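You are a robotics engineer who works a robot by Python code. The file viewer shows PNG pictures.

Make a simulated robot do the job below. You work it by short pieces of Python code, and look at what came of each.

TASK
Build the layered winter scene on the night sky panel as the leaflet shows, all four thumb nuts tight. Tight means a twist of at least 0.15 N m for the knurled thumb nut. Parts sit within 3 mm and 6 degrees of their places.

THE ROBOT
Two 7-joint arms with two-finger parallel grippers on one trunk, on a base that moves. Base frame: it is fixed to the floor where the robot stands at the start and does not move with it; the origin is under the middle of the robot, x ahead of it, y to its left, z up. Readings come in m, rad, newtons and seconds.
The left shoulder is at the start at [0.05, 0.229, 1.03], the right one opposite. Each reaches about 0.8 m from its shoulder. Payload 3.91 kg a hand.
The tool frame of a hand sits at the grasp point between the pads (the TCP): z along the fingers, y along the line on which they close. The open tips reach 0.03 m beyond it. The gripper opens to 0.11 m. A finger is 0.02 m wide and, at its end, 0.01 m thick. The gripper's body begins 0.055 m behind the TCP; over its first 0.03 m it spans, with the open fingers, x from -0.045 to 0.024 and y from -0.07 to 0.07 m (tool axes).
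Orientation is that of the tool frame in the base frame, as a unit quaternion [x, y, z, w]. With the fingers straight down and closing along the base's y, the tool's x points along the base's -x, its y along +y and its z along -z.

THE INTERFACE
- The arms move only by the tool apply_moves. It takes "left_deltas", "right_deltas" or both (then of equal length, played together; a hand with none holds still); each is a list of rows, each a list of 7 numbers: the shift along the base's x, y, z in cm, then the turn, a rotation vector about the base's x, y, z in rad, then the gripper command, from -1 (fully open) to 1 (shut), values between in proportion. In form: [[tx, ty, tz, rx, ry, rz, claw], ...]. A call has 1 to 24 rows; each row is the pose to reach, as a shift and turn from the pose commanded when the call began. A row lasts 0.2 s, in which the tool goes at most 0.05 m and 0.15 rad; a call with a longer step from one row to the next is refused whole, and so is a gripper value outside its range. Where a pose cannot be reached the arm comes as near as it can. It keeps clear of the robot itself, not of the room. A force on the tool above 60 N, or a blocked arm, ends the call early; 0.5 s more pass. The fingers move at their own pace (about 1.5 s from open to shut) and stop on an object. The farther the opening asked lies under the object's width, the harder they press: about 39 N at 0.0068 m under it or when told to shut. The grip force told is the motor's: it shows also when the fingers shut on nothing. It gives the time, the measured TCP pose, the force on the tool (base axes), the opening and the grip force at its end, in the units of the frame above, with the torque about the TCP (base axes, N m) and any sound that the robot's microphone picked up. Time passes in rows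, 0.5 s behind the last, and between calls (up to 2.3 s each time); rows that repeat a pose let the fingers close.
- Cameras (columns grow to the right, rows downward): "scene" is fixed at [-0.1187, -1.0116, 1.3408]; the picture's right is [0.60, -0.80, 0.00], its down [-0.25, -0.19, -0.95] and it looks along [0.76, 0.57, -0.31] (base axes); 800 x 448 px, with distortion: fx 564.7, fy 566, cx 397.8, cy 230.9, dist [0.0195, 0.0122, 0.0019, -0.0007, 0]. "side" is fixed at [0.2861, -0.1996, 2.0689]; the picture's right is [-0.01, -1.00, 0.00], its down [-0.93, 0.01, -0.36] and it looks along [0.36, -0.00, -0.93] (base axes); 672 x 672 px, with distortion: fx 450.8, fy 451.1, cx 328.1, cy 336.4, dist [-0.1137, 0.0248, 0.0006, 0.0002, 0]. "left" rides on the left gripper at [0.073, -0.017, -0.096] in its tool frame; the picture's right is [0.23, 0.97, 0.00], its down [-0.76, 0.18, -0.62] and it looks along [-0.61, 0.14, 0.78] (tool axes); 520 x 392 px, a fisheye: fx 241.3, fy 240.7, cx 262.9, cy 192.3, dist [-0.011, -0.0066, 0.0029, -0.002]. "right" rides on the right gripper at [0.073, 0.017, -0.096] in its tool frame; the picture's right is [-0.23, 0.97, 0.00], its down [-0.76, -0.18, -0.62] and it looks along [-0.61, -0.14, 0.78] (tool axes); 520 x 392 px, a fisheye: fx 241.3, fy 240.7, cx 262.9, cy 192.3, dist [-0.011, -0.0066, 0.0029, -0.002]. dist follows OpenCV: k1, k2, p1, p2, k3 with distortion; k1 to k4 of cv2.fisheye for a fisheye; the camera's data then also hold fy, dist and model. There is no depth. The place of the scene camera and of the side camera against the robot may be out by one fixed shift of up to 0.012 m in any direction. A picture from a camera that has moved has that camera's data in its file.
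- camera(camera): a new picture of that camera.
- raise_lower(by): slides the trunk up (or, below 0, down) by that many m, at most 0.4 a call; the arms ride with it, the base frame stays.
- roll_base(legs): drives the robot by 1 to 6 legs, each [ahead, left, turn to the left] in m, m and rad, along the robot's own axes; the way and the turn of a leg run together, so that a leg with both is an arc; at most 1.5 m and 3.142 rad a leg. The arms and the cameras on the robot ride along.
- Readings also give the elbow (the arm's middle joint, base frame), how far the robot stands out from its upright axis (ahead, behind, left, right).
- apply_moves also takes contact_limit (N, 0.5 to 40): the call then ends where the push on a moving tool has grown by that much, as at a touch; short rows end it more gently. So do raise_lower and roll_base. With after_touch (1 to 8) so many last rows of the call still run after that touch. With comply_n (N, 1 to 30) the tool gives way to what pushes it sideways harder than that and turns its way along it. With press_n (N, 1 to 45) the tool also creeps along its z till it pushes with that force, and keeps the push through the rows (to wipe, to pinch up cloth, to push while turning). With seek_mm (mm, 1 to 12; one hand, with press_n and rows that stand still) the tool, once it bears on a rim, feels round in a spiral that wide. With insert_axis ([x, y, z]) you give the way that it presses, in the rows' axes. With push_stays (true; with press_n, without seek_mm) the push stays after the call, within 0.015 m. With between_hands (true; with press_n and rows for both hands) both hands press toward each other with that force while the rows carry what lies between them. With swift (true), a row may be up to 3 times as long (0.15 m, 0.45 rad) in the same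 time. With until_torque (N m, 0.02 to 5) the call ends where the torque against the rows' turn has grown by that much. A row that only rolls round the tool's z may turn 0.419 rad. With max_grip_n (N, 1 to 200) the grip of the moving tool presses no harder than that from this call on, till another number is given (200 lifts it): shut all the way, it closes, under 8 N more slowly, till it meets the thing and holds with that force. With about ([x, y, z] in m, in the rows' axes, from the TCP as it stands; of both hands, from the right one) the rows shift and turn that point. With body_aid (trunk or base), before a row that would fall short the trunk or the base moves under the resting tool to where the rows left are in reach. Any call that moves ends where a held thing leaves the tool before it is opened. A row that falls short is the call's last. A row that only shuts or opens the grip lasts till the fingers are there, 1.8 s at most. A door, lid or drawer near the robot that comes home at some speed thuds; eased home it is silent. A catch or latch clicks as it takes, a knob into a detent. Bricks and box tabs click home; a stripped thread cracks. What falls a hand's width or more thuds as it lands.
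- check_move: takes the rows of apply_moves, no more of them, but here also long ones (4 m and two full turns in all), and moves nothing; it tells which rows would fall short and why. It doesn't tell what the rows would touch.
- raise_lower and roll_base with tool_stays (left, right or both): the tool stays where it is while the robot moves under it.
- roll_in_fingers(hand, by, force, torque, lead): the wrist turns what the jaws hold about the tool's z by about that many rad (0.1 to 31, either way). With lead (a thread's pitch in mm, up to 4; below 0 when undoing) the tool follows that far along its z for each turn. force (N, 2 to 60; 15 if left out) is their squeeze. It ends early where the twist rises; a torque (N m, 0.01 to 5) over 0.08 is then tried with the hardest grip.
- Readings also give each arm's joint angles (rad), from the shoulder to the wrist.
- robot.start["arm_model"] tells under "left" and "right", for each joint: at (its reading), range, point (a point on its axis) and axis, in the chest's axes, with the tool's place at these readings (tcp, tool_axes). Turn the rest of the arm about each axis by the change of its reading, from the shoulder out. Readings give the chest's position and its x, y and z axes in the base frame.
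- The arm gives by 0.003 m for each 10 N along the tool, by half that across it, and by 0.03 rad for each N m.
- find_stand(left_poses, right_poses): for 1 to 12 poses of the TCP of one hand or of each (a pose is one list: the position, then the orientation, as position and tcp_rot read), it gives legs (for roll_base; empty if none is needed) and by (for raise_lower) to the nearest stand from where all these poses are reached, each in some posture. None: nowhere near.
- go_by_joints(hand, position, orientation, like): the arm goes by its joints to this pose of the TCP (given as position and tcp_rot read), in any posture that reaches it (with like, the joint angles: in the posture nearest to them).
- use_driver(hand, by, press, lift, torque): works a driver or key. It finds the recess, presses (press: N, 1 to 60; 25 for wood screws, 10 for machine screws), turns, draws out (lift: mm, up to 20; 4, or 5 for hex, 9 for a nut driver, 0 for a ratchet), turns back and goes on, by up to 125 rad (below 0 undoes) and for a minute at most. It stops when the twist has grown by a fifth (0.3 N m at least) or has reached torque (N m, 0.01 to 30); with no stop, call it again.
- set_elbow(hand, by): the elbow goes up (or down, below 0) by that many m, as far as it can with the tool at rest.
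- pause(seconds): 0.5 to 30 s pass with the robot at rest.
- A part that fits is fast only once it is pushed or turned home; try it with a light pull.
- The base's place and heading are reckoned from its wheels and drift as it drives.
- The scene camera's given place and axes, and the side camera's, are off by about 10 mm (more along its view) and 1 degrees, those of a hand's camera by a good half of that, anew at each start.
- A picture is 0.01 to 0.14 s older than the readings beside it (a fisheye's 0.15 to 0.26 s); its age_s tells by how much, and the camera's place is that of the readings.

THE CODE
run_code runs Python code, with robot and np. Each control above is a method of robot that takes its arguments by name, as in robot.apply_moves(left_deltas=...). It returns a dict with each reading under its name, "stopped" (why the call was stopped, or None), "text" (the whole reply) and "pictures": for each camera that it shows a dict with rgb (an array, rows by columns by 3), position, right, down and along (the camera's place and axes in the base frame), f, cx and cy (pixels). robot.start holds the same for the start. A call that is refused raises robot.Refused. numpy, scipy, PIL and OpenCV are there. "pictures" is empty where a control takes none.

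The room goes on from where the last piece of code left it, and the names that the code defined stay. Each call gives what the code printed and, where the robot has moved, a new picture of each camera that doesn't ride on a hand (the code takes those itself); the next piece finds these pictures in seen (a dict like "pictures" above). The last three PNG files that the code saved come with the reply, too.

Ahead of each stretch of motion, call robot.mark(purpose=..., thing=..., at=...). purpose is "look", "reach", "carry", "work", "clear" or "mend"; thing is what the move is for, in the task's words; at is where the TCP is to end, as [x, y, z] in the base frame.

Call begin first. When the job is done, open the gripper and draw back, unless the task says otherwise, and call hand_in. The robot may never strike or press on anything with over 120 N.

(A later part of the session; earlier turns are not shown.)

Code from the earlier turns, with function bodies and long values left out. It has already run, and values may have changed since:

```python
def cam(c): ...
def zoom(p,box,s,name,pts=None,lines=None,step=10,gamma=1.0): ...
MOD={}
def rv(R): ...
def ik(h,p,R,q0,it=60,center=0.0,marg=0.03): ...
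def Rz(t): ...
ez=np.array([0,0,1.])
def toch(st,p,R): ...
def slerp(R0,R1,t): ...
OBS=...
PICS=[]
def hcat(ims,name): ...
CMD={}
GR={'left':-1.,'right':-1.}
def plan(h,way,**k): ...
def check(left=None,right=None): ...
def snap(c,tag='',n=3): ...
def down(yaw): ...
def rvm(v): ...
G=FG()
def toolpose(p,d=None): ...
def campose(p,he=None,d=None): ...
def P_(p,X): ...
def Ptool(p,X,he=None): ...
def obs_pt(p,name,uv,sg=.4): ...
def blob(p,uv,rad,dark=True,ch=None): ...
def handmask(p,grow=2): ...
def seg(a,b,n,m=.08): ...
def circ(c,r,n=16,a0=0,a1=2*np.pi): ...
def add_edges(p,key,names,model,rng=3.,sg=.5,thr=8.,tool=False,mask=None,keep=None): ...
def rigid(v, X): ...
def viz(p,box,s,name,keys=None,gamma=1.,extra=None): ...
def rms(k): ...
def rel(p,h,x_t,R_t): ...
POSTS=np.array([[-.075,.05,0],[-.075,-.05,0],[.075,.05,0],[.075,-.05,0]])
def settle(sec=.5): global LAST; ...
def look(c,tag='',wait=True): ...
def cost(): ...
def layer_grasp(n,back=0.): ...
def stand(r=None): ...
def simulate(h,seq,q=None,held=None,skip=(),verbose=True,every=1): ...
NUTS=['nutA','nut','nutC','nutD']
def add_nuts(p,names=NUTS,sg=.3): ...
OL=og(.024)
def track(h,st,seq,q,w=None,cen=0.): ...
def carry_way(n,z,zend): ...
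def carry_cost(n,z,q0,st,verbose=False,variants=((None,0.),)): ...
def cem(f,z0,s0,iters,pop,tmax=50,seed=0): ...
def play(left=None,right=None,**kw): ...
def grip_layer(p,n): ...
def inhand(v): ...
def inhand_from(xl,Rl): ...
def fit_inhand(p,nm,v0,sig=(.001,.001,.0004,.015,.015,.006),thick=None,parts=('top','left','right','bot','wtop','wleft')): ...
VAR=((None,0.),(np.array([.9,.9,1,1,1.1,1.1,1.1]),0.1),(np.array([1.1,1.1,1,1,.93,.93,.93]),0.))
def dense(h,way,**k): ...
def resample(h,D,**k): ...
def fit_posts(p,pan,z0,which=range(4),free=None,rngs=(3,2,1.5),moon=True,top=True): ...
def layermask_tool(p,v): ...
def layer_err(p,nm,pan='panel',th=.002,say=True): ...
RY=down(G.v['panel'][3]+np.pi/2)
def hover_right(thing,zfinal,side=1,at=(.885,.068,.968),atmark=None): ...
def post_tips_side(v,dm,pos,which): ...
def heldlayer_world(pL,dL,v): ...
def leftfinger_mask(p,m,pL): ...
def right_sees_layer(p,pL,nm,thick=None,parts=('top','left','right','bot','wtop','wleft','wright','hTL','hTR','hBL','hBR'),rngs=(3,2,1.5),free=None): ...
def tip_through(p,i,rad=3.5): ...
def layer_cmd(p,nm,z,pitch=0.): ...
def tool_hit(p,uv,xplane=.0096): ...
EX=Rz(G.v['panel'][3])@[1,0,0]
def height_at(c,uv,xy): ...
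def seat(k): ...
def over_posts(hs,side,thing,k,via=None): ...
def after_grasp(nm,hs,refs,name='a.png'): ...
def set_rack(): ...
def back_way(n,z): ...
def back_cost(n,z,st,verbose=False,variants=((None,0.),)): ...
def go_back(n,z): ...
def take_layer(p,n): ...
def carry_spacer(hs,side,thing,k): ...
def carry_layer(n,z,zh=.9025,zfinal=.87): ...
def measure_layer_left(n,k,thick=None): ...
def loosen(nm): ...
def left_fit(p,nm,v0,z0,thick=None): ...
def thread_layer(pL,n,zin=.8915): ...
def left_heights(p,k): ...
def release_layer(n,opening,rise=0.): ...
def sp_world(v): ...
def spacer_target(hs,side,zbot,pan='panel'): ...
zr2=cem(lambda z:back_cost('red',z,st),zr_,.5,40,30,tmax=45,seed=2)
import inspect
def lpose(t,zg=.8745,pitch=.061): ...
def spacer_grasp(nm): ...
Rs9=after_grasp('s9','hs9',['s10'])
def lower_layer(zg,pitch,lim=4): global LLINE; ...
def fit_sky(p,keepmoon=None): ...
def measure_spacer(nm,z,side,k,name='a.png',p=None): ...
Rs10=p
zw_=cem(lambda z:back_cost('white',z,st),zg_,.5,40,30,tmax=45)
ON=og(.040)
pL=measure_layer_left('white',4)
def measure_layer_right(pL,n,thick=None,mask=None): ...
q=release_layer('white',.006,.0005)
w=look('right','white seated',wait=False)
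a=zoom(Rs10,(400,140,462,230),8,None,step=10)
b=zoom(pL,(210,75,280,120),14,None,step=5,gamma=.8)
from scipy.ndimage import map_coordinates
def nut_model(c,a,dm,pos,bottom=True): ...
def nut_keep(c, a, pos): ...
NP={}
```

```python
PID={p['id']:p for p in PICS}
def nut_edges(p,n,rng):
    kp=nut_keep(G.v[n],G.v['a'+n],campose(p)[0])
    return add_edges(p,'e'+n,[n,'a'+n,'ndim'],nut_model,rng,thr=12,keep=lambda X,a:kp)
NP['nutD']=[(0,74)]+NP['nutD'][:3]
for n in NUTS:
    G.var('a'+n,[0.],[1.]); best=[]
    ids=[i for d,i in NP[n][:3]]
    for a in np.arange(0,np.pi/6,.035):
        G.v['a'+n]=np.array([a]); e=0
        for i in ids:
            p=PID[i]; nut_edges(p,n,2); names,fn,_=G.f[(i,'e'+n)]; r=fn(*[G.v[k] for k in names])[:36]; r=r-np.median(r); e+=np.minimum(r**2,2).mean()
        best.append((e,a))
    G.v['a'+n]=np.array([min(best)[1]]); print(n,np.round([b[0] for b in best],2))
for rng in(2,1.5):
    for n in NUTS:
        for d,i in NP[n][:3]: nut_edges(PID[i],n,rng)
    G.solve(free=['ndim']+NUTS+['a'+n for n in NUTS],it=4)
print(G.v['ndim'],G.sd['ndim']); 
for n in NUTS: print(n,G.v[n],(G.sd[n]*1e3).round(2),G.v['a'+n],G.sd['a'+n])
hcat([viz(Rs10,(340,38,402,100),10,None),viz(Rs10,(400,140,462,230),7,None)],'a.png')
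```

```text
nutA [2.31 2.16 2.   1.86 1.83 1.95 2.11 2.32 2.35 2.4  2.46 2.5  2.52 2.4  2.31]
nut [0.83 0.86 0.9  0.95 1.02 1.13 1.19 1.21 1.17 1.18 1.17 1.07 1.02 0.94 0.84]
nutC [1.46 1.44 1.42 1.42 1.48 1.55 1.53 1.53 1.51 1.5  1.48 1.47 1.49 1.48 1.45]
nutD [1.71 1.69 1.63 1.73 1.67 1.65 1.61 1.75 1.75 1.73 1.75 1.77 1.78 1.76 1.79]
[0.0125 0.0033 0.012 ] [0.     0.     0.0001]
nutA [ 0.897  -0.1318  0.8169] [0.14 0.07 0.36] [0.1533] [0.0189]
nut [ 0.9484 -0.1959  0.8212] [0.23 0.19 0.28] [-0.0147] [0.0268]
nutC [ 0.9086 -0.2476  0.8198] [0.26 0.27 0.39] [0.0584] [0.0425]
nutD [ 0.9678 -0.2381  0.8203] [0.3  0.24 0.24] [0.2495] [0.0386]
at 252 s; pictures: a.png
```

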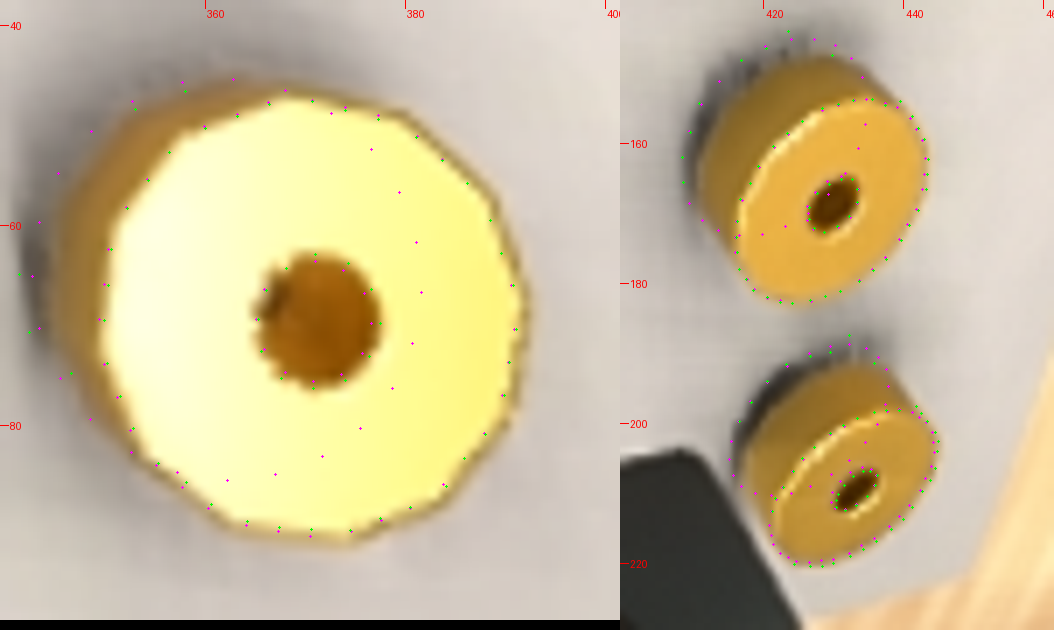

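```python
print(Rs10.keys())
for k in [k for k in G.f if isinstance(k,tuple) and len(k)==2 and str(k[1]).startswith('enut')]: G.f.pop(k); PID[k[0]]['meas'].pop(k[1],None)
G.solve(free=NUTS,it=4)
for n in NUTS: print(n,G.v[n],(G.sd[n]*1e3).round(2),G.pr.get(n))
```

```text
dict_keys(['position', 'right', 'down', 'along', 'f', 'cx', 'cy', 'fy', 'dist', 'model', 'age_s', 'rgb', 'tag', 'cam', 'tcp', 'q', 'open', 'r', 'id', 'cmd', 'x0', 'R0', 'pn', 'vars', 'spl', 'meas'])
nutA [ 0.8961 -0.1313  0.8197] [0.18 0.09 0.32] None
nut [ 0.9488 -0.1963  0.8205] [0.37 0.25 0.4 ] None
nutC [ 0.9083 -0.2472  0.82  ] [0.46 0.49 0.62] None
nutD [ 0.9676 -0.2379  0.8206] [0.45 0.38 0.44] None
at 252 s; pictures: none, as the robot has not moved
```

```python
def brass(p):
    if 'br' not in p:
        f=p['rgb'].astype(float); y=np.clip(((f[...,0]+f[...,1])/2-f[...,2])/((f[...,0]+f[...,1])/2+25),0,.4)/.4*255
        q={k:v for k,v in p.items() if k not in('spl','meas')}; q['rgb']=np.repeat(y[...,None],3,2).astype(np.uint8); p['br']=q
    return p['br']
def nut_sil(c,a,dm,pos,sel):
    R,rh,H=dm; V=[c+R*np.array([np.cos(a[0]+k*np.pi/6),np.sin(a[0]+k*np.pi/6),0]) for k in range(13)]
    return np.concatenate([seg(V[k]-[0,0,H-.0004 if b else .0004],V[k+1]-[0,0,H-.0004 if b else .0004],3,.15) for k,b in sel])
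def nut_sel(c,a,pos):
    n=np.array([[np.cos(a[0]+(k+.5)*np.pi/6),np.sin(a[0]+(k+.5)*np.pi/6)] for k in range(12)]); d=n@(pos-c)[:2]-.012
    return [(k,d[k]>0) for k in range(12)]
def nut_edges(p,n,rng):
    sel=nut_sel(G.v[n],G.v['a'+n],campose(p)[0])
    return add_edges(brass(p),'e'+n,[n,'a'+n,'ndim'],lambda c,a,dm,pos:nut_sil(c,a,dm,pos,sel),rng,thr=25)
G.var('ndim',[.0125,.0032,.010],[.001,.001,.003])
for n in NUTS: G.pr[n]=(np.r_[G.v[n][:2],.820],np.array([.01,.01,.0004]))
NP['nutC']=NP['nutC'][:2]
for rep in range(2):
    for n in NUTS:
        best=[]; ids=[i for d,i in NP[n][:3]]
        for a in np.arange(0,np.pi/6,.035):
            G.v['a'+n]=np.array([a]); e=0
            for i in ids:
                p=PID[i]; nut_edges(p,n,2); names,fn,_=G.f[(i,'e'+n)]; r=fn(*[G.v[k] for k in names]); e+=np.minimum(np.diff(r)**2,1).mean()
            best.append((e,a))
        G.v['a'+n]=np.array([min(best)[1]]); print(n,np.round([b[0] for b in best],2))
    for rng in(2,1.5):
        for n in NUTS:
            for d,i in NP[n][:3]: nut_edges(PID[i],n,rng)
        G.solve(free=['ndim']+NUTS+['a'+n for n in NUTS],it=4)
print(G.v['ndim']*1e3,G.sd['ndim']*1e3); 
for n in NUTS: print(n,G.v[n],(G.sd[n]*1e3).round(2),G.v['a'+n],G.sd['a'+n])
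B=dict(Rs10,meas=brass(Rs10)['meas'])
hcat([viz(B,(340,38,402,100),10,None),viz(B,(400,140,462,230),7,None)],'a.png')
```

```text
nutA [1.68 1.44 1.09 0.81 0.55 0.67 1.06 1.34 1.51 1.82 2.02 2.11 2.13 2.04 1.82]
nut [0.62 0.72 0.87 0.98 1.11 1.24 1.29 1.26 1.18 1.02 0.82 0.68 0.6  0.57 0.55]
nutC [0.26 0.29 0.34 0.39 0.43 0.45 0.47 0.48 0.45 0.42 0.38 0.34 0.32 0.28 0.26]
nutD [0.54 0.51 0.53 0.57 0.61 0.63 0.68 0.74 0.77 0.78 0.76 0.69 0.63 0.58 0.55]
nutA [1.73 1.45 1.16 0.66 0.47 0.71 1.04 1.23 1.51 1.75 1.96 2.05 2.05 2.01 1.86]
nut [0.59 0.75 0.86 0.99 1.14 1.25 1.33 1.38 1.24 1.04 0.81 0.66 0.57 0.47 0.51]
nutC [0.3  0.29 0.34 0.37 0.38 0.38 0.4  0.43 0.42 0.39 0.36 0.35 0.32 0.29 0.29]
nutD [0.57 0.55 0.56 0.6  0.64 0.7  0.73 0.73 0.73 0.77 0.75 0.69 0.62 0.59 0.58]
[12.7422  3.2     9.5734] [0.0372 1.     0.1216]
nutA [ 0.8964 -0.1315  0.8195] [0.1  0.05 0.22] [0.1451] [0.017]
nut [ 0.9496 -0.197   0.8202] [0.21 0.16 0.24] [0.4585] [0.0254]
nutC [ 0.9089 -0.2478  0.8199] [0.22 0.23 0.3 ] [0.4557] [0.0412]
nutD [ 0.9677 -0.2381  0.8205] [0.28 0.22 0.23] [0.0123] [0.0393]
at 252 s; pictures: a.png
```

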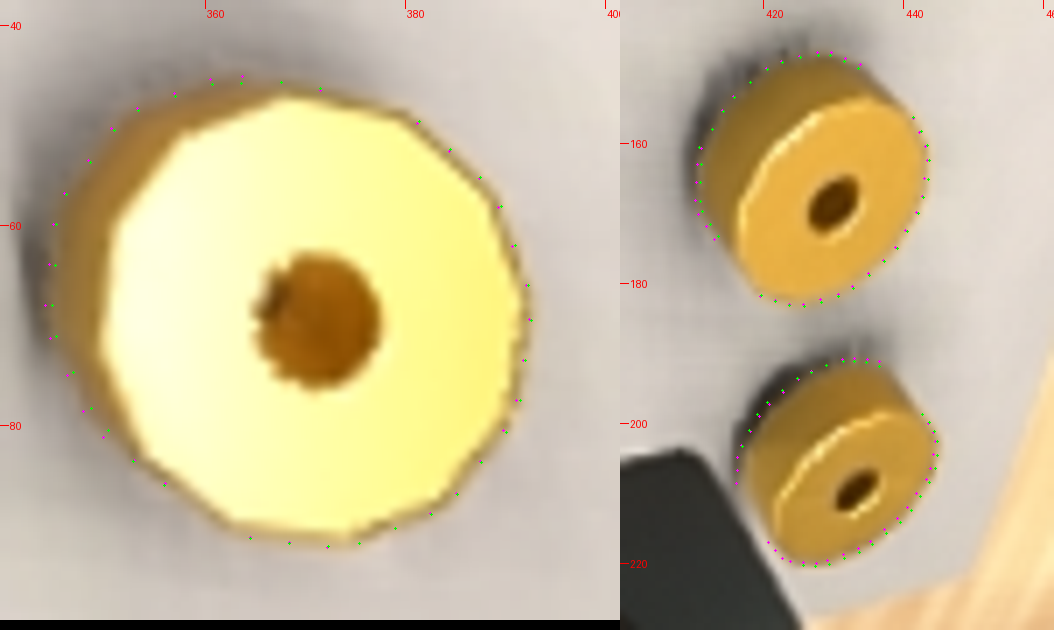

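```python
ims=[]
for p in PICS:
    if p['cam']=='left' and 'vars' in p and p['cmd'][0][1]<.1 and p['cmd'][0][2]<.91 and p['cmd'][0][0]>.7:
        u=P_(p,G.v['nutA'])[0]; print(p['id'],p['tag'],p['cmd'][0],u.round(1))
for i in [p['id'] for p in PICS if p['cam']=='left' and p['tag'] in('red over posts','teal over posts','teal threading','teal seated','blue over posts','blue seated')]:
    p=PID[i]; u=P_(p,G.v['nutA'])[0]
    ims.append(zoom(p,(u[0]-16,u[1]-16,u[0]+12,u[1]+40),11,None,pts=P_(p,G.v['nutA']-np.array([[0,0,0],[0,0,.01],[0,0,.013]])),step=10,gamma=.8))
hcat(ims[:5],'a.png')
zoom(cam('scene'),(345,250,415,280),16,'b.png')
```

```text
20 blue over posts [0.7767 0.0615 0.9   ] [187.  170.9]
23 blue threading [0.7783 0.0617 0.8924] [189.5 172.9]
25 blue let down [0.7783 0.0617 0.8822] [196.8 174.4]
27 after press [0.7783 0.0617 0.8822] [196.8 174.4]
28 blue seated [0.7524 0.0592 0.8822] [200.9 158.3]
30 spacer 3 down [0.7524 0.0592 0.8822] [200.7 158.7]
36 teal over posts [0.7768 0.0615 0.9025] [185.1 170.7]
38 teal threading [0.7779 0.0617 0.8919] [189.9 175.9]
40 teal low [0.7781 0.0617 0.8677] [211.6 177.9]
41 teal seated [0.7513 0.0591 0.8677] [215.8 162. ]
44 spacer 5 stopped [0.7513 0.0591 0.8677] [215.9 161.6]
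45 spacer 5 down [0.7513 0.0591 0.8677] [215.8 162. ]
47 spacer 5 released [0.7513 0.0591 0.8677] [215.8 162. ]
53 red over posts [0.7768 0.0615 0.9025] [185.7 169.1]
55 red threading [0.778  0.0626 0.8924] [190.5 173.8]
57 red stopped [0.7783 0.0607 0.8827] [199.6 174.3]
59 red seated [0.7513 0.06   0.876 ] [210.4 159.8]
67 green over posts [0.7768 0.0615 0.9025] [185.3 169.7]
69 green threading [0.7776 0.0617 0.8919] [190.9 172.1]
72 green seated [0.7509 0.0591 0.8851] [203.6 155.7]
80 white over posts [0.7768 0.0615 0.9025] [184.7 170. ]
82 white threading [0.7781 0.0614 0.8911] [190.5 173.8]
84 white seated [0.7512 0.0587 0.8916] [194.1 157.3]
at 252 s; pictures: a.png, b.png
```

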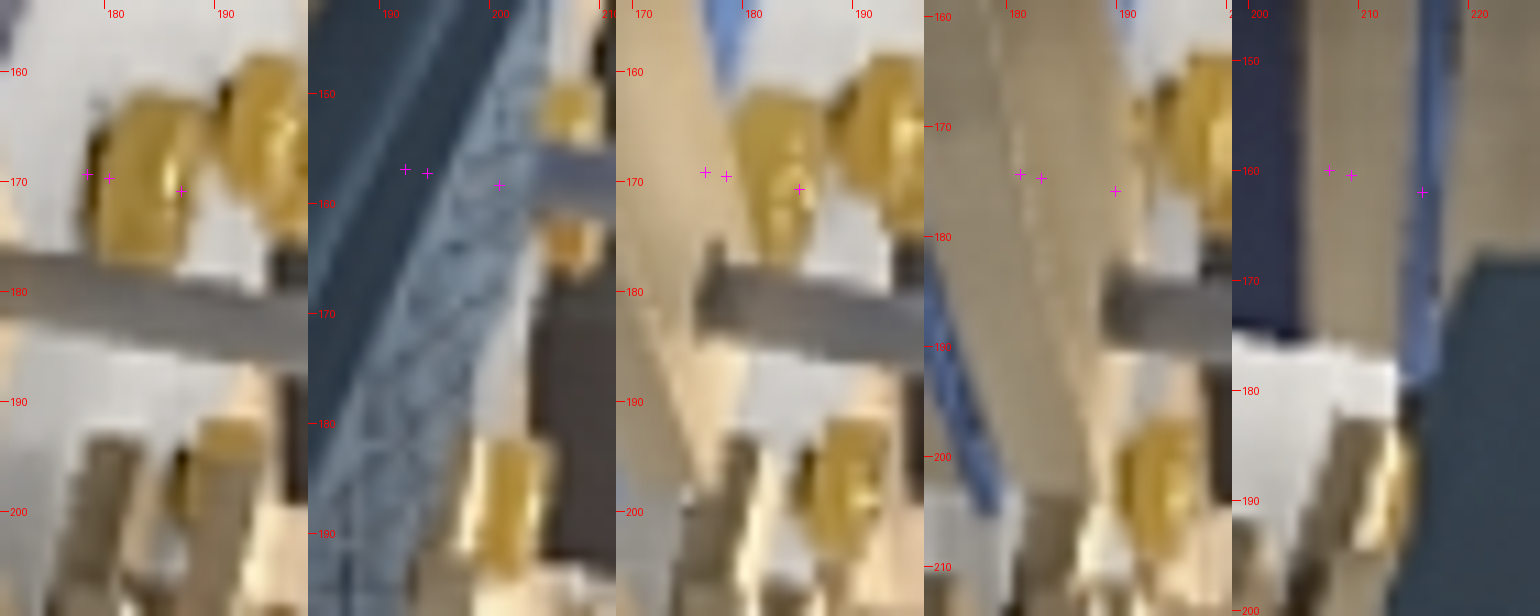

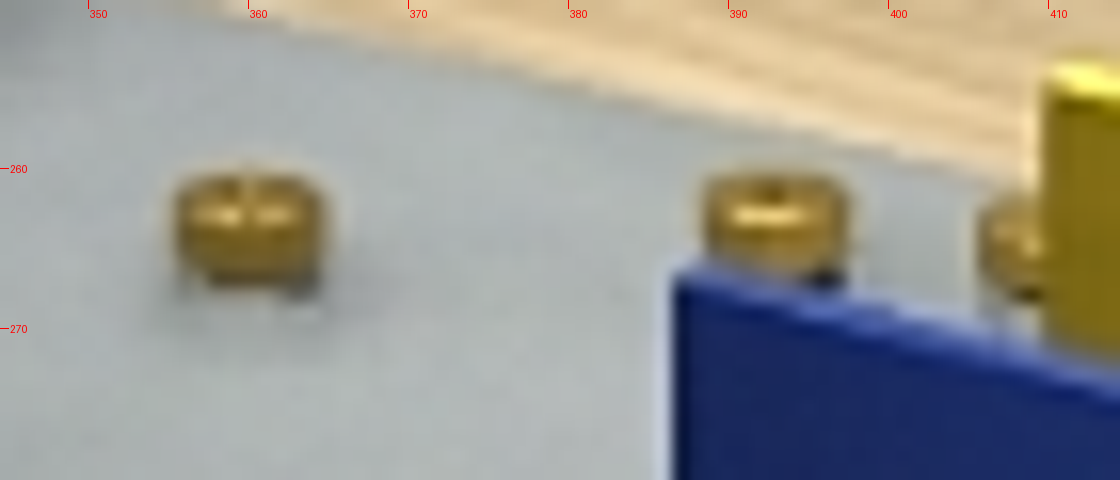

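```python
def nut_yaw(n,near=1.669):
    y=G.v['a'+n][0]+np.pi/12; return y+np.round((near-y)/(np.pi/6))*np.pi/6
NZ=.0215   # nut top below the TCP
def nut_grasp(n): return G.v[n]+[0,0,NZ],down(nut_yaw(n))
TIPS=rigid(G.v['panel'],POSTS+[0,0,G.v['pdim'][2]]); print(TIPS)
for n in NUTS:
    x,R=nut_grasp(n); s=plan('right',[(np.r_[x[:2],.93],R,ON,.04),(x,R,ON)],vmax=.038)
    Q=track('right',stand(),s,LAST['right_joint angles']); print(n,x,round(nut_yaw(n),2),len(s),Q[-1].round(2),check(right=s))
for i in range(4):
    x=TIPS[i]+[0,0,.022]; s=plan('right',[(np.r_[x[:2],.96],RY,ON,.02),(x,RY,ON)],vmax=.038)
    Q=track('right',stand(),s,LAST['right_joint angles']); print(i,x,Q[-1].round(2),check(right=s))
print(MOD['right']['rng'])
```

```text
[[ 0.7975  0.0993  0.895 ]
 [ 0.8073 -0.0002  0.895 ]
 [ 0.9468  0.114   0.895 ]
 [ 0.9566  0.0145  0.895 ]]
nutA [ 0.8964 -0.1315  0.841 ] 1.45 9 [ 1.56  0.76 -1.91  1.44 -1.53  1.23 -0.64] every row is in reach
nut [ 0.9496 -0.197   0.8417] 1.77 11 [ 1.52  0.74 -1.86  1.12 -1.46  1.26 -1.26] every row is in reach
nutC [ 0.9089 -0.2478  0.8414] 1.76 12 [ 1.55  0.95 -1.9   1.33 -1.5   1.24 -1.25] every row is in reach
nutD [ 0.9677 -0.2381  0.842 ] 1.84 12 [ 1.5   0.74 -1.84  0.96 -1.43  1.28 -1.5 ] every row is in reach
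0 [0.7975 0.0993 0.917 ] [ 1.69  0.29 -1.83  1.59 -1.46  1.35 -0.26] every row is in reach
1 [ 0.8073 -0.0002  0.917 ] [ 1.71  0.59 -1.85  1.77 -1.49  1.35 -0.37] every row is in reach
2 [0.9468 0.114  0.917 ] [ 1.59 -0.03 -1.79  0.65 -1.39  1.45 -0.86] every row is in reach
3 [0.9566 0.0145 0.917 ] [ 1.62  0.28 -1.8   0.94 -1.4   1.42 -0.88] every row is in reach
[[-1.1519  2.9671]
 [-0.4014  2.5656]
 [-2.5656  2.5656]
 [ 0.0349  2.5133]
 [-2.8623  2.8623]
 [-2.0071  2.0071]
 [-3.002   3.002 ]]
at 252 s; pictures: scene, side
```

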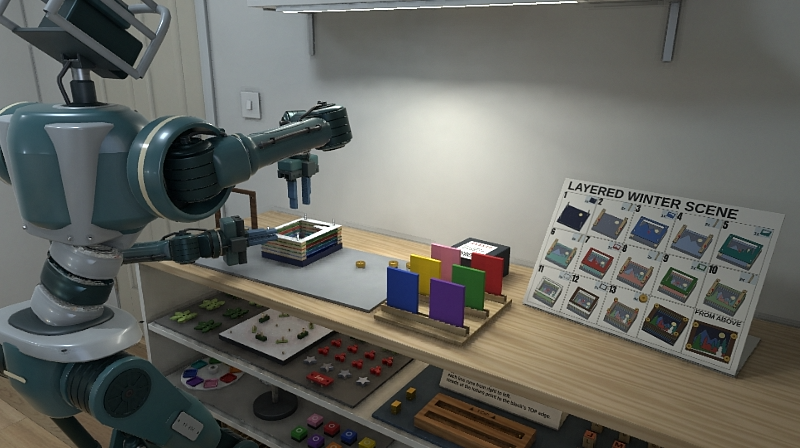

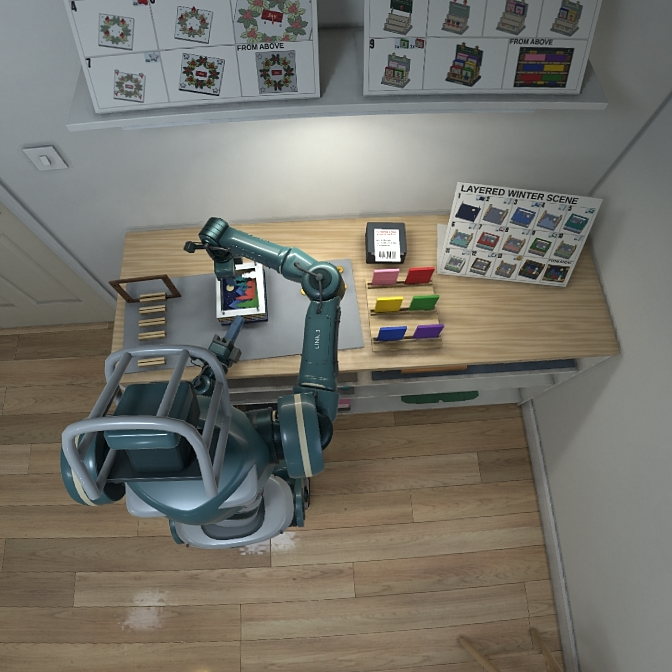

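```python
BIAS=np.array([-.0013,0,.0003])
def approach_nut(n,thing,up=.022,rise=None):
    x,R=nut_grasp(n); p0,R0=CMD['right']; end=x+[0,0,up]-BIAS
    robot.mark(purpose='reach',thing=thing,at=[float(v) for v in x])
    way=([(np.r_[p0[:2],rise],R0,GR['right'],.02)] if rise else [])+[(np.r_[end[:2]+(p0[:2]-end[:2])*.12,.94],slerp(R0,R,.9),ON,.05),(end,R,ON)]
    s=plan('right',way,vmax=.038); s=s[:-1]+[(end+(s[-2][0]-end)*.3,R,ON),s[-1]]
    t=check(right=s); assert 'every row' in t,t
    r=play(right=s); assert not r['stopped']
    p=look('right','above '+n); return p
def see_nut(p,n,name='a.png'):
    # the nut seen from this picture alone: the tool pose takes up the offset
    u0=P_(p,G.v[n])[0]; dist=np.linalg.norm(G.v[n]-campose(p)[0]); b=blob(p,u0,1.+241*.004/dist); print('hole pred',u0,'seen',b)
    if np.linalg.norm(b-u0)<4: obs_pt(p,n,b,.3); G.solve(free=[p['pn']],it=3)
    add_nuts(p,[k for k in LEFTN if k!=n]); G.solve(free=[p['pn']]+LEFTN,it=3)
    best=[]
    for a in np.arange(0,np.pi/6,.035):
        G.v['a'+n]=np.array([a]); nut_edges(p,n,2); names,fn,_=G.f[(p['id'],'e'+n)]; r=fn(*[G.v[k] for k in names]); best.append((np.minimum(np.diff(r)**2,1).mean(),a))
    G.v['a'+n]=np.array([min(best)[1]]); G.pr.pop('a'+n,None)
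    for rng in(2,1.5): nut_edges(p,n,rng); G.solve(free=[p['pn'],n,'a'+n],it=3)
    x,R=toolpose(p); print(n,G.v[n],'angle',G.v['a'+n],'yaw',nut_yaw(n),'in tool mm',R.T@(G.v[n]-x)*1e3,'tool-cmd',(x-p['cmd'][0])*1e3,rms((p['id'],'e'+n)))
    B=dict(p,meas=brass(p)['meas']); hcat([viz(B,(u0[0]-35,u0[1]-35,u0[0]+35,u0[1]+35),10,None,extra=P_(p,G.v[n])),zoom(p,(100,0,420,240),2.5,None,step=40)],name)
LEFTN=list(NUTS)
pn=approach_nut('nutD','first thumb nut'); see_nut(pn,'nutD')
```

```text
t 254.6 stopped None chest z 1.1387
  right [ 0.9673 -0.2376  0.8647] err mm [-1.7  0.5  1. ] mrad [ 7.6 -3.2 -3.1] F [-0.6, -0.9, -0.1] T [0.02, -0.02, -0.02] open 0.04 0.0 
     q [1.531, 0.757, -1.819, 0.99, -1.438, 1.321, -1.484] elb [0.6873, -0.3194, 1.1256]
  * right joints allow a turn about the tool's z of [4.538, -1.396]
hole pred [251.7547 143.0872] seen [251.941  141.5879]
nutD [ 0.9682 -0.2385  0.8201] angle [0.0105] yaw 1.8431096949209396 in tool mm [ 0.0584 -0.5021 43.7954] tool-cmd [-0.3909 -0.5921  0.1819] (36, 0.66)
at 255 s; pictures: scene, side, a.png
```

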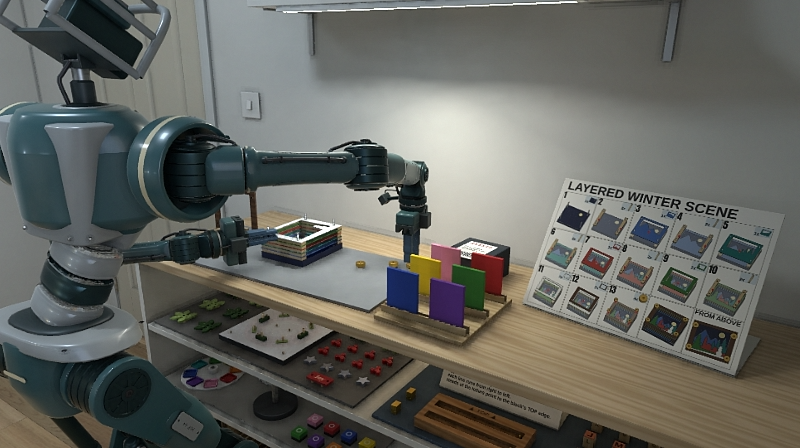

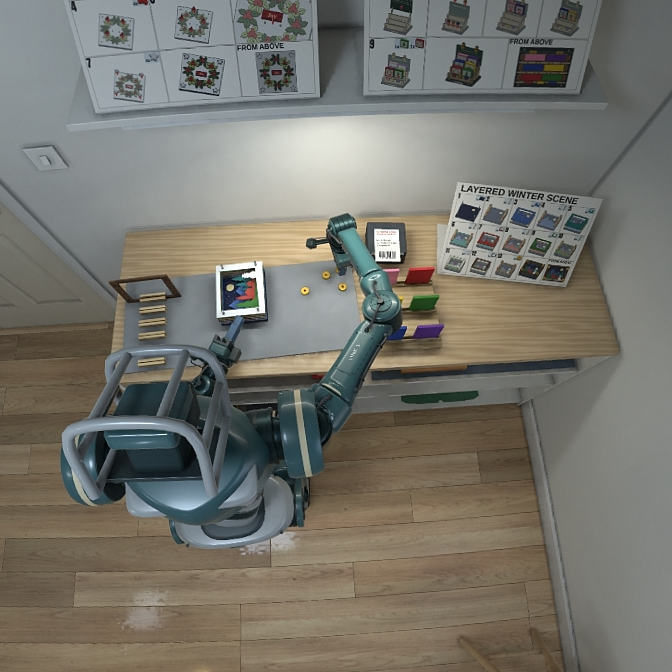

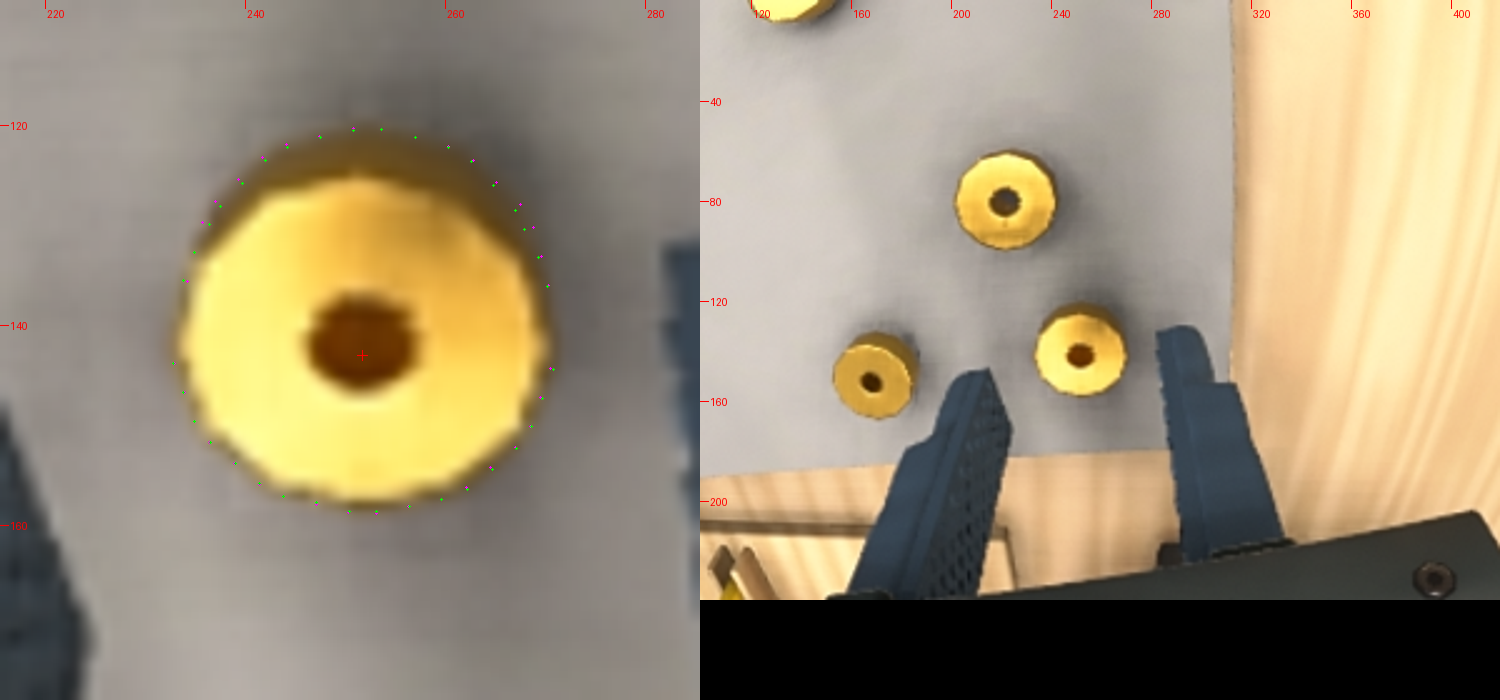

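```python
def hole_in_tool(p,u,z):
    # point at tool height z that is seen at pixel u
    X=np.array([0,0,z],float)
    for it in range(5):
        a=Ptool(p,X[None])[0]; J=np.stack([(Ptool(p,(X+d)[None])[0]-a)/1e-4 for d in([1e-4,0,0],[0,1e-4,0])],1); X[:2]+=np.linalg.solve(J,u-a)
    return X
def grip_nut(p,n):
    x,R=toolpose(p); l=R.T@(G.v[n]-x); dist=np.linalg.norm(G.v[n]-campose(p)[0]); b=blob(p,P_(p,G.v[n])[0],1.+241*.004/dist)+[0,.45]
    l2=hole_in_tool(p,b,l[2]); print('by outline',l*1e3,'by hole',l2*1e3); c=x+R@(.25*l+.75*l2)
    xg,Rg=rel(p,'right',c+[0,0,NZ],down(nut_yaw(n))); print('shift',(xg-CMD['right'][0])*1e3,rv(Rg@CMD['right'][1].T)*1e3)
    s=plan('right',[(xg,Rg,ON)],vmax=.014); s=s[:-1]+[(xg+(s[-2][0]-xg)*.3,Rg,ON),s[-1],s[-1],(xg,Rg,1.)]
    r=play(right=s); LEFTN.remove(n)
    q=look('right',n+' gripped'); add_nuts(q,LEFTN); G.solve(free=[q['pn']],it=3)
    x,R=toolpose(q); z=(R.T@(G.v[n]-x))[2]; u=blob(q,Ptool(q,np.array([[0,0,z]]))[0],8.)+[0,.5]; h=hole_in_tool(q,u,z)
    print('nut in hand mm',h*1e3,u,LAST['right_opening'],LAST['right_finger_force'],LAST['right_mean force'])
    zoom(q,(205,120,305,200),10,'a.png',pts=[u,Ptool(q,np.array([[0,0,z]]))[0]],step=10); return q,h
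qn,hn=grip_nut(pn,'nutD')
```

```text
by outline [ 0.0584 -0.5021 43.7954] by hole [ 0.7389 -0.1857 43.7954]
shift [ -0.2956   0.695  -22.2934] [-4.9862  2.5679 -0.0039]
t 256.8 stopped None chest z 1.1387
  right [ 0.9682 -0.2371  0.843 ] err mm [-0.5  0.3  1.6] mrad [ 6.2 -1.  -3.1] F [-0.4, 0.1, 0.6] T [0.0, -0.01, 0.02] open 0.0231 39.5 
     q [1.489, 0.738, -1.82, 0.96, -1.442, 1.286, -1.492] elb [0.6861, -0.3173, 1.1124]
  * left_mean force [-0.07, 0.14, -0.1]
  * right_mean force [0.46, -0.1, -0.16]
  * right joints allow a turn about the tool's z of [4.538, -1.396]
nut in hand mm [ 0.6678  0.9478 22.5364] [252.207  158.4449] 0.0231 38.2 [-0.08, 0.19, 0.18]
at 257 s; pictures: scene, side, a.png
```

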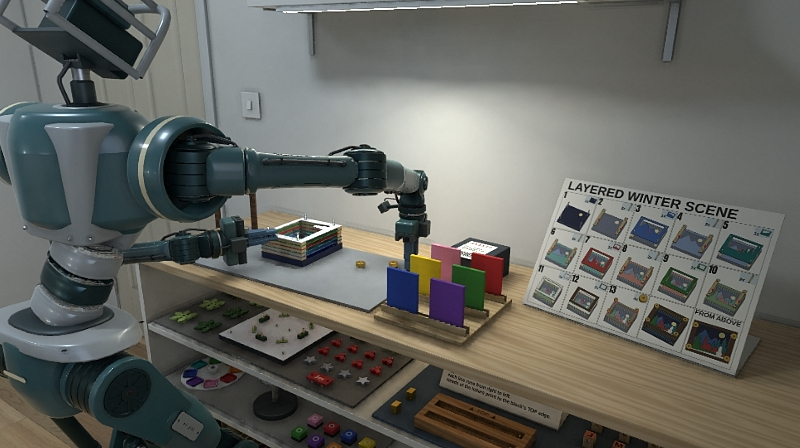

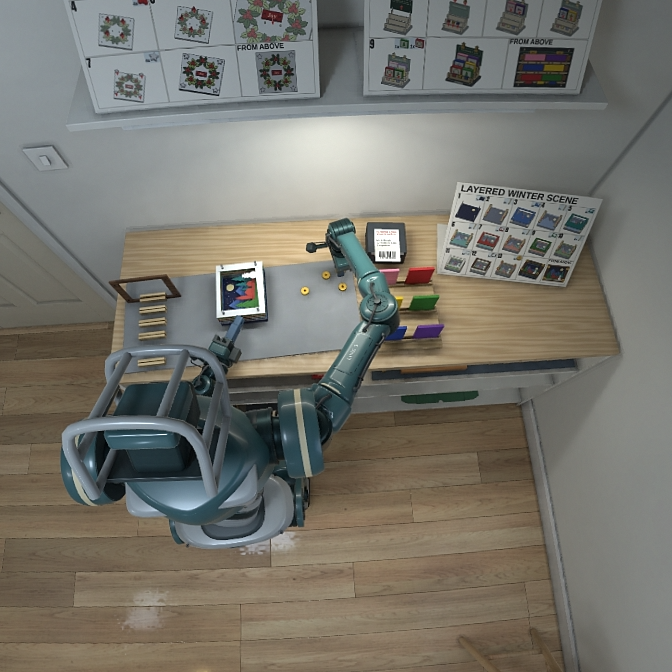

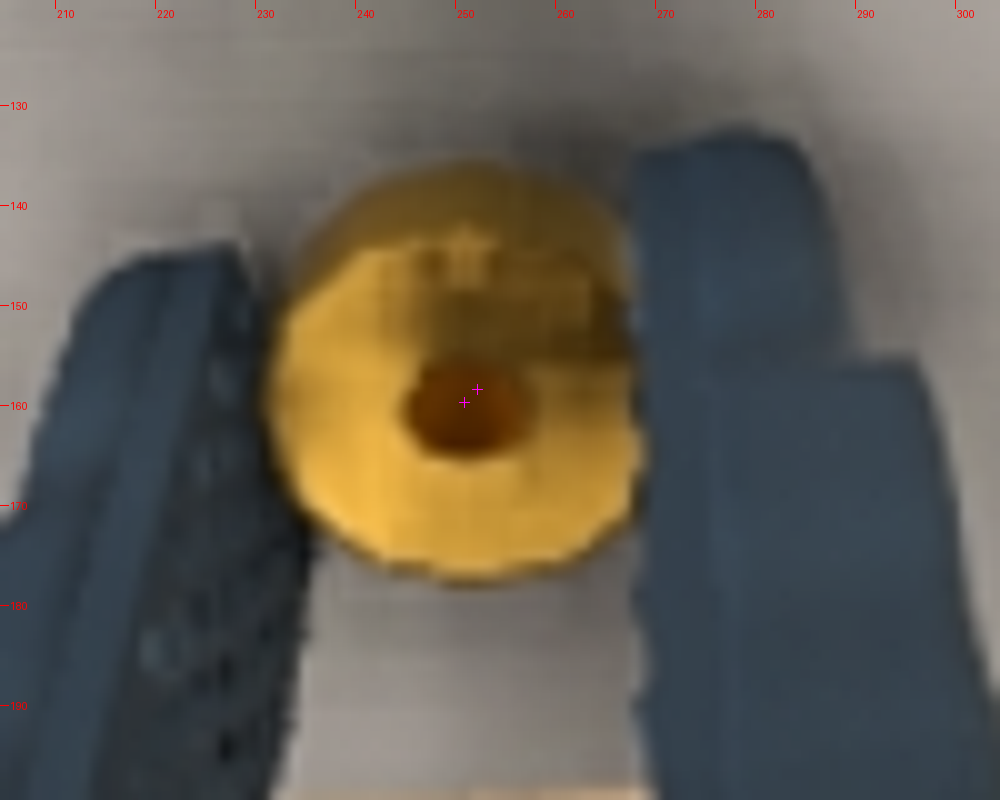

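```python
print(hole_in_tool(qn,np.array([251.2,160.6]),.0222)*1e3)
OBS['rhand']=(np.array([.96,-.22,1.0]),Rz(.11),np.array([.08,.09,.15]))
st=stand()
print(back_cost('brown',zw_,st,True),back_cost('brown',zr2,st,True))
zbr_=cem(lambda z:back_cost('brown',z,st),zr2,.5,40,30,tmax=45)
back_cost('brown',zbr_,st,True,VAR)
_=simulate('left',plan('left',back_way('brown',zbr_)),every=2)
print(G.v['Lbrown'],G.v['ldim'])
```

```text
[-0.4363  0.0659 22.2   ]
rows 21 L 0.591 rot 2.19 clear 0.022 marg 0.04 elbow [0.612 0.462 1.071] dq 0.35 [ 1.31  0.5  -1.29  0.07 -0.79  1.86 -2.  ]
rows 22 L 0.645 rot 2.1 clear 0.022 marg 0.03 elbow [0.612 0.461 1.069] dq 0.35 [ 1.32  0.5  -1.54  0.07 -0.55  1.86 -2.01]
9.921704830729926 10.130828474492496
iters 40 best 8.942245163615526 sg 0.03869575360234523
rows 21 L 0.535 rot 2.2 clear 0.032 marg 0.03 elbow [0.611 0.461 1.066] dq 0.35 [ 1.33  0.49 -1.88  0.07 -0.21  1.85 -2.02]
rows 21 L 0.535 rot 2.2 clear 0.032 marg 0.03 elbow [0.611 0.461 1.065] dq 0.35 [ 1.33  0.49 -1.98  0.07 -0.11  1.85 -2.03]
rows 21 L 0.535 rot 2.2 clear 0.032 marg 0.03 elbow [0.612 0.461 1.067] dq 0.35 [ 1.33  0.5  -1.76  0.07 -0.33  1.85 -2.02]
0 [0.754 0.059 0.909] [ 0.36  0.37 -1.22  2.03 -0.9  -0.8  -0.29] 0.0 [0.46 0.4  0.86] [(0.01, 'fing', 'panel'), (0.031, 'fore', 'torso')]
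2 [0.769 0.088 0.969] [ 0.54  0.49 -1.19  2.2  -0.52 -0.85 -0.51] 0.0 [0.49 0.44 0.9 ] [(0.052, 'fing', 'panel'), (0.06, 'body', 'panel')]
4 [0.782 0.157 0.979] [ 0.77  0.82 -1.21  2.25 -0.16 -0.64 -0.65] 0.0001 [0.49 0.53 0.98] [(0.066, 'fing', 'panel'), (0.091, 'body', 'panel')]
6 [0.795 0.22  0.987] [ 1.04  1.07 -1.38  2.18  0.1  -0.3  -0.86] 0.0 [0.47 0.57 1.06] [(0.077, 'fing', 'rack'), (0.101, 'body', 'rack')]
8 [0.807 0.274 0.992] [ 1.46  1.18 -1.79  2.03  0.24  0.07 -1.06] 0.0 [0.45 0.59 1.12] [(0.056, 'fing', 'rack'), (0.067, 'body', 'rack')]
10 [0.818 0.323 0.995] [ 1.68  1.19 -2.02  1.84  0.1   0.4  -1.09] 0.0001 [0.45 0.59 1.14] [(0.044, 'fing', 'rack'), (0.045, 'body', 'rack')]
12 [0.83  0.372 0.999] [ 1.72  1.17 -2.04  1.61 -0.03  0.71 -1.18] 0.0 [0.46 0.59 1.15] [(0.036, 'fing', 'rack'), (0.046, 'body', 'rack')]
14 [0.841 0.419 1.002] [ 1.71  1.1  -2.01  1.35 -0.1   1.   -1.33] 0.0 [0.48 0.58 1.15] [(0.034, 'fing', 'rack'), (0.08, 'body', 'rack')]
16 [0.852 0.457 1.002] [ 1.67  0.99 -1.99  1.04 -0.15  1.28 -1.53] 0.0 [0.51 0.57 1.15] [(0.038, 'fing', 'rack'), (0.11, 'body', 'rack')]
18 [0.861 0.472 0.992] [ 1.6   0.82 -1.96  0.71 -0.18  1.56 -1.76] 0.0001 [0.55 0.54 1.14] [(0.036, 'fing', 'rack'), (0.117, 'body', 'rack')]
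20 [0.865 0.473 0.929] [ 1.41  0.61 -1.95  0.31 -0.17  1.75 -1.98] 0.0001 [0.6  0.49 1.09] [(0.022, 'fing', 'rack'), (0.09, 'body', 'rack')]
21 [0.865 0.473 0.911] [ 1.35  0.52 -1.94  0.13 -0.16  1.82 -2.02] 0.0012 [0.61 0.47 1.07] [(0.021, 'fing', 'rack'), (0.085, 'body', 'rack')]
[0.8794 0.3394 0.8074 0.1072 0.0008] [0.1697 0.1399 0.0018 0.0038 0.0652 0.0117]
at 257 s; pictures: none, as the robot has not moved
```

```python
src=inspect.getsource(back_way); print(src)
for b in (0,.015,.022,.03):
    x,R=layer_grasp('brown',b); q,e,Pj=ik('left',*toch(st,x,R),np.array([1.35,.7,-1.7,.6,-.3,1.6,-1.95]),marg=0.); print(b,x,q.round(2),e)
```

```text
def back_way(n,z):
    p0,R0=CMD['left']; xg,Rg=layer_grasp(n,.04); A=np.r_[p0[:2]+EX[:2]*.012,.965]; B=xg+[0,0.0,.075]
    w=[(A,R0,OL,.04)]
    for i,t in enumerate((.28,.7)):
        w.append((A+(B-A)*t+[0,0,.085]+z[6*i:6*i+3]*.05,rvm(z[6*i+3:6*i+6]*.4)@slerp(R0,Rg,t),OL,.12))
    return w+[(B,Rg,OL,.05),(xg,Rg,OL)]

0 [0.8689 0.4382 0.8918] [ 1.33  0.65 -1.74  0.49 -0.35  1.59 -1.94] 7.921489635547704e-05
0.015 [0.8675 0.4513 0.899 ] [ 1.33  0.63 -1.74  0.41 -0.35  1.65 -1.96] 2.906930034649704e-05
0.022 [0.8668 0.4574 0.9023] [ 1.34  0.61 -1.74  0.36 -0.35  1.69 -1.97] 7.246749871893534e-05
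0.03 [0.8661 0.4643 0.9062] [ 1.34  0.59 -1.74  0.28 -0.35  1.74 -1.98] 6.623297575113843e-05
at 257 s; pictures: none, as the robot has not moved
```

```python
def back_way(n,z):
    p0,R0=CMD['left']; xg,Rg=layer_grasp(n,.022); A=np.r_[p0[:2]+EX[:2]*.012,.965]; B=xg+[0,0.0,.085]
    w=[(A,R0,OL,.04)]
    for i,t in enumerate((.28,.7)):
        w.append((A+(B-A)*t+[0,0,.085]+z[6*i:6*i+3]*.05,rvm(z[6*i+3:6*i+6]*.4)@slerp(R0,Rg,t),OL,.12))
    return w+[(B,Rg,OL,.05),(xg,Rg,OL)]
zbr_=cem(lambda z:back_cost('brown',z,st),zbr_,.3,40,30,tmax=45)
back_cost('brown',zbr_,st,True,VAR)
s=plan('left',back_way('brown',zbr_)); _=simulate('left',s); print(check(left=s))
```

```text
iters 40 best 6.458287004618778 sg 0.022811697313185057
rows 21 L 0.54 rot 2.15 clear 0.021 marg 0.24 elbow [0.589 0.49  1.065] dq 0.2 [ 1.28  0.61 -1.45  0.36 -0.6   1.71 -1.92]
rows 21 L 0.54 rot 2.15 clear 0.021 marg 0.24 elbow [0.59  0.491 1.068] dq 0.2 [ 1.3   0.62 -1.56  0.36 -0.51  1.7  -1.94]
rows 21 L 0.54 rot 2.15 clear 0.021 marg 0.24 elbow [0.589 0.49  1.063] dq 0.2 [ 1.26  0.61 -1.37  0.36 -0.67  1.72 -1.91]
0 [0.754 0.059 0.909] [ 0.36  0.37 -1.22  2.03 -0.9  -0.8  -0.29] 0.0 [0.45 0.4  0.86] [(0.01, 'fing', 'panel'), (0.031, 'body', 'table')]
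1 [0.76  0.061 0.943] [ 0.42  0.37 -1.21  2.1  -0.76 -0.85 -0.39] 0.0 [0.47 0.41 0.87] [(0.029, 'fing', 'panel'), (0.04, 'fore', 'torso')]
2 [0.767 0.086 0.97 ] [ 0.52  0.47 -1.18  2.19 -0.56 -0.86 -0.5 ] 0.0 [0.49 0.44 0.9 ] [(0.053, 'fing', 'panel'), (0.06, 'wrist', 'torso')]
3 [0.773 0.124 0.979] [ 0.62  0.64 -1.17  2.25 -0.39 -0.78 -0.55] 0.0 [0.49 0.48 0.93] [(0.061, 'fing', 'panel'), (0.076, 'body', 'panel')]
4 [0.779 0.161 0.987] [ 0.72  0.82 -1.17  2.28 -0.24 -0.65 -0.6 ] 0.0 [0.48 0.53 0.97] [(0.076, 'fing', 'panel'), (0.093, 'body', 'panel')]
5 [0.785 0.195 0.992] [ 0.81  0.97 -1.2   2.26 -0.13 -0.48 -0.66] 0.0001 [0.47 0.56 1.01] [(0.098, 'fing', 'panel'), (0.1, 'fing', 'rack')]
6 [0.791 0.224 0.996] [ 0.91  1.08 -1.26  2.21 -0.07 -0.29 -0.73] 0.0001 [0.45 0.57 1.04] [(0.081, 'fing', 'rack'), (0.105, 'body', 'rack')]
7 [0.797 0.249 0.998] [ 1.01  1.15 -1.33  2.14 -0.03 -0.1  -0.8 ] 0.0001 [0.45 0.58 1.07] [(0.07, 'fing', 'rack'), (0.088, 'body', 'rack')]
8 [0.803 0.27  0.999] [ 1.11  1.19 -1.41  2.05 -0.05  0.07 -0.85] 0.0 [0.44 0.59 1.08] [(0.064, 'fing', 'rack'), (0.072, 'body', 'rack')]
9 [0.809 0.29  0.999] [ 1.17  1.21 -1.46  1.96 -0.09  0.24 -0.88] 0.0 [0.44 0.59 1.09] [(0.057, 'body', 'rack'), (0.057, 'fing', 'rack')]
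10 [0.814 0.309 1.   ] [ 1.2   1.21 -1.47  1.86 -0.14  0.4  -0.92] 0.0 [0.44 0.59 1.09] [(0.046, 'body', 'rack'), (0.052, 'fing', 'rack')]
11 [0.82  0.329 1.   ] [ 1.22  1.2  -1.47  1.75 -0.19  0.56 -0.97] 0.0 [0.44 0.59 1.1 ] [(0.04, 'body', 'rack'), (0.047, 'fing', 'rack')]
12 [0.826 0.349 1.   ] [ 1.24  1.18 -1.46  1.64 -0.23  0.72 -1.03] 0.0 [0.45 0.59 1.1 ] [(0.032, 'body', 'rack'), (0.042, 'fing', 'rack')]
13 [0.831 0.368 1.   ] [ 1.26  1.15 -1.45  1.52 -0.27  0.87 -1.09] 0.0 [0.46 0.59 1.1 ] [(0.033, 'body', 'rack'), (0.039, 'fing', 'rack')]
14 [0.837 0.388 1.001] [ 1.28  1.11 -1.45  1.39 -0.31  1.02 -1.17] 0.0 [0.47 0.58 1.1 ] [(0.036, 'fing', 'rack'), (0.048, 'body', 'rack')]
15 [0.843 0.407 1.001] [ 1.31  1.06 -1.44  1.25 -0.36  1.17 -1.25] 0.0 [0.49 0.57 1.1 ] [(0.034, 'fing', 'rack'), (0.063, 'body', 'rack')]
16 [0.848 0.427 1.001] [ 1.34  1.   -1.44  1.11 -0.4   1.31 -1.34] 0.0 [0.5  0.57 1.1 ] [(0.033, 'fing', 'rack'), (0.079, 'body', 'rack')]
17 [0.854 0.445 1.001] [ 1.37  0.94 -1.44  0.94 -0.45  1.45 -1.45] 0.0 [0.52 0.56 1.1 ] [(0.033, 'fing', 'rack'), (0.097, 'body', 'rack')]
18 [0.86  0.461 1.   ] [ 1.4   0.85 -1.44  0.77 -0.51  1.59 -1.57] 0.0 [0.54 0.54 1.1 ] [(0.037, 'fing', 'rack'), (0.111, 'body', 'rack')]
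19 [0.865 0.465 0.992] [ 1.42  0.77 -1.46  0.62 -0.57  1.68 -1.7 ] 0.0 [0.56 0.53 1.11] [(0.032, 'fing', 'rack'), (0.111, 'body', 'rack')]
20 [0.867 0.458 0.955] [ 1.37  0.72 -1.47  0.56 -0.58  1.67 -1.79] 0.0001 [0.57 0.52 1.09] [(0.007, 'fing', 'rack'), (0.087, 'body', 'rack')]
21 [0.867 0.457 0.92 ] [ 1.31  0.66 -1.47  0.45 -0.58  1.68 -1.88] 0.0 [0.58 0.5  1.07] [(0.007, 'fing', 'rack'), (0.072, 'body', 'rack')]
22 [0.867 0.457 0.902] [ 1.28  0.61 -1.47  0.36 -0.58  1.71 -1.93] 0.0 [0.59 0.49 1.07] [(0.007, 'fing', 'rack'), (0.069, 'body', 'rack')]
every row is in reach
at 257 s; pictures: scene, side
```

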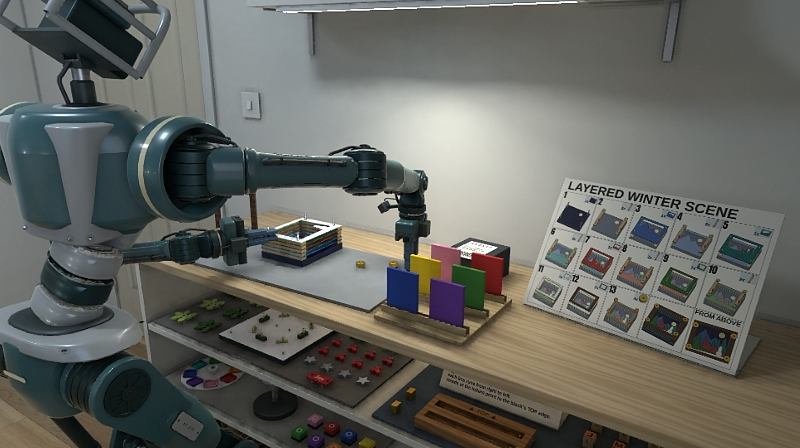

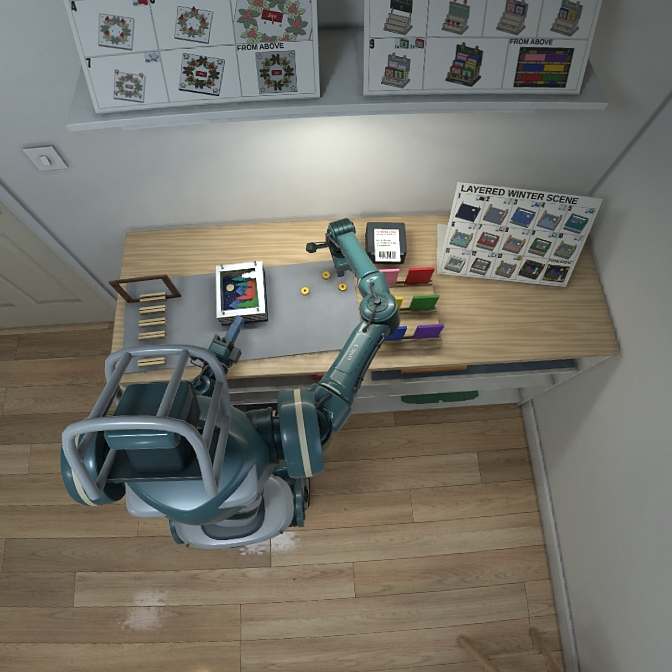

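```python
Lp=go_back('brown',zbr_); print(G.v['bthick'])
```

```text
model [ 1.28  0.61 -1.44  0.36 -0.6   1.71 -1.92] 23
t 262.3 stopped None chest z 1.1399
  left [0.8664 0.4569 0.9024] err mm [-0.4 -0.5  0.1] mrad [ 3.  -1.9 -1.2] F [-0.1, -0.5, -0.6] T [0.02, 0.03, -0.02] open 0.0234 0.0 
     q [1.264, 0.623, -1.388, 0.38, -0.651, 1.703, -1.915] elb [0.5858, 0.4939, 1.064]
  * left joints allow a turn about the tool's z of [1.047, -5.061]
[('Lbrown', (23, 0.54))] [0.8794 0.3394 0.8074 0.107  0.0005] [0.11 0.52 0.46 1.19 1.04 1.12]
edge middle in tool [-0.0052 -0.0002  0.0421] normal [-0.0002  1.      0.0002] tool-cmd [-0.0002  0.0007 -0.0001]
[0.0058]
at 263 s; pictures: scene, side, a.png
```

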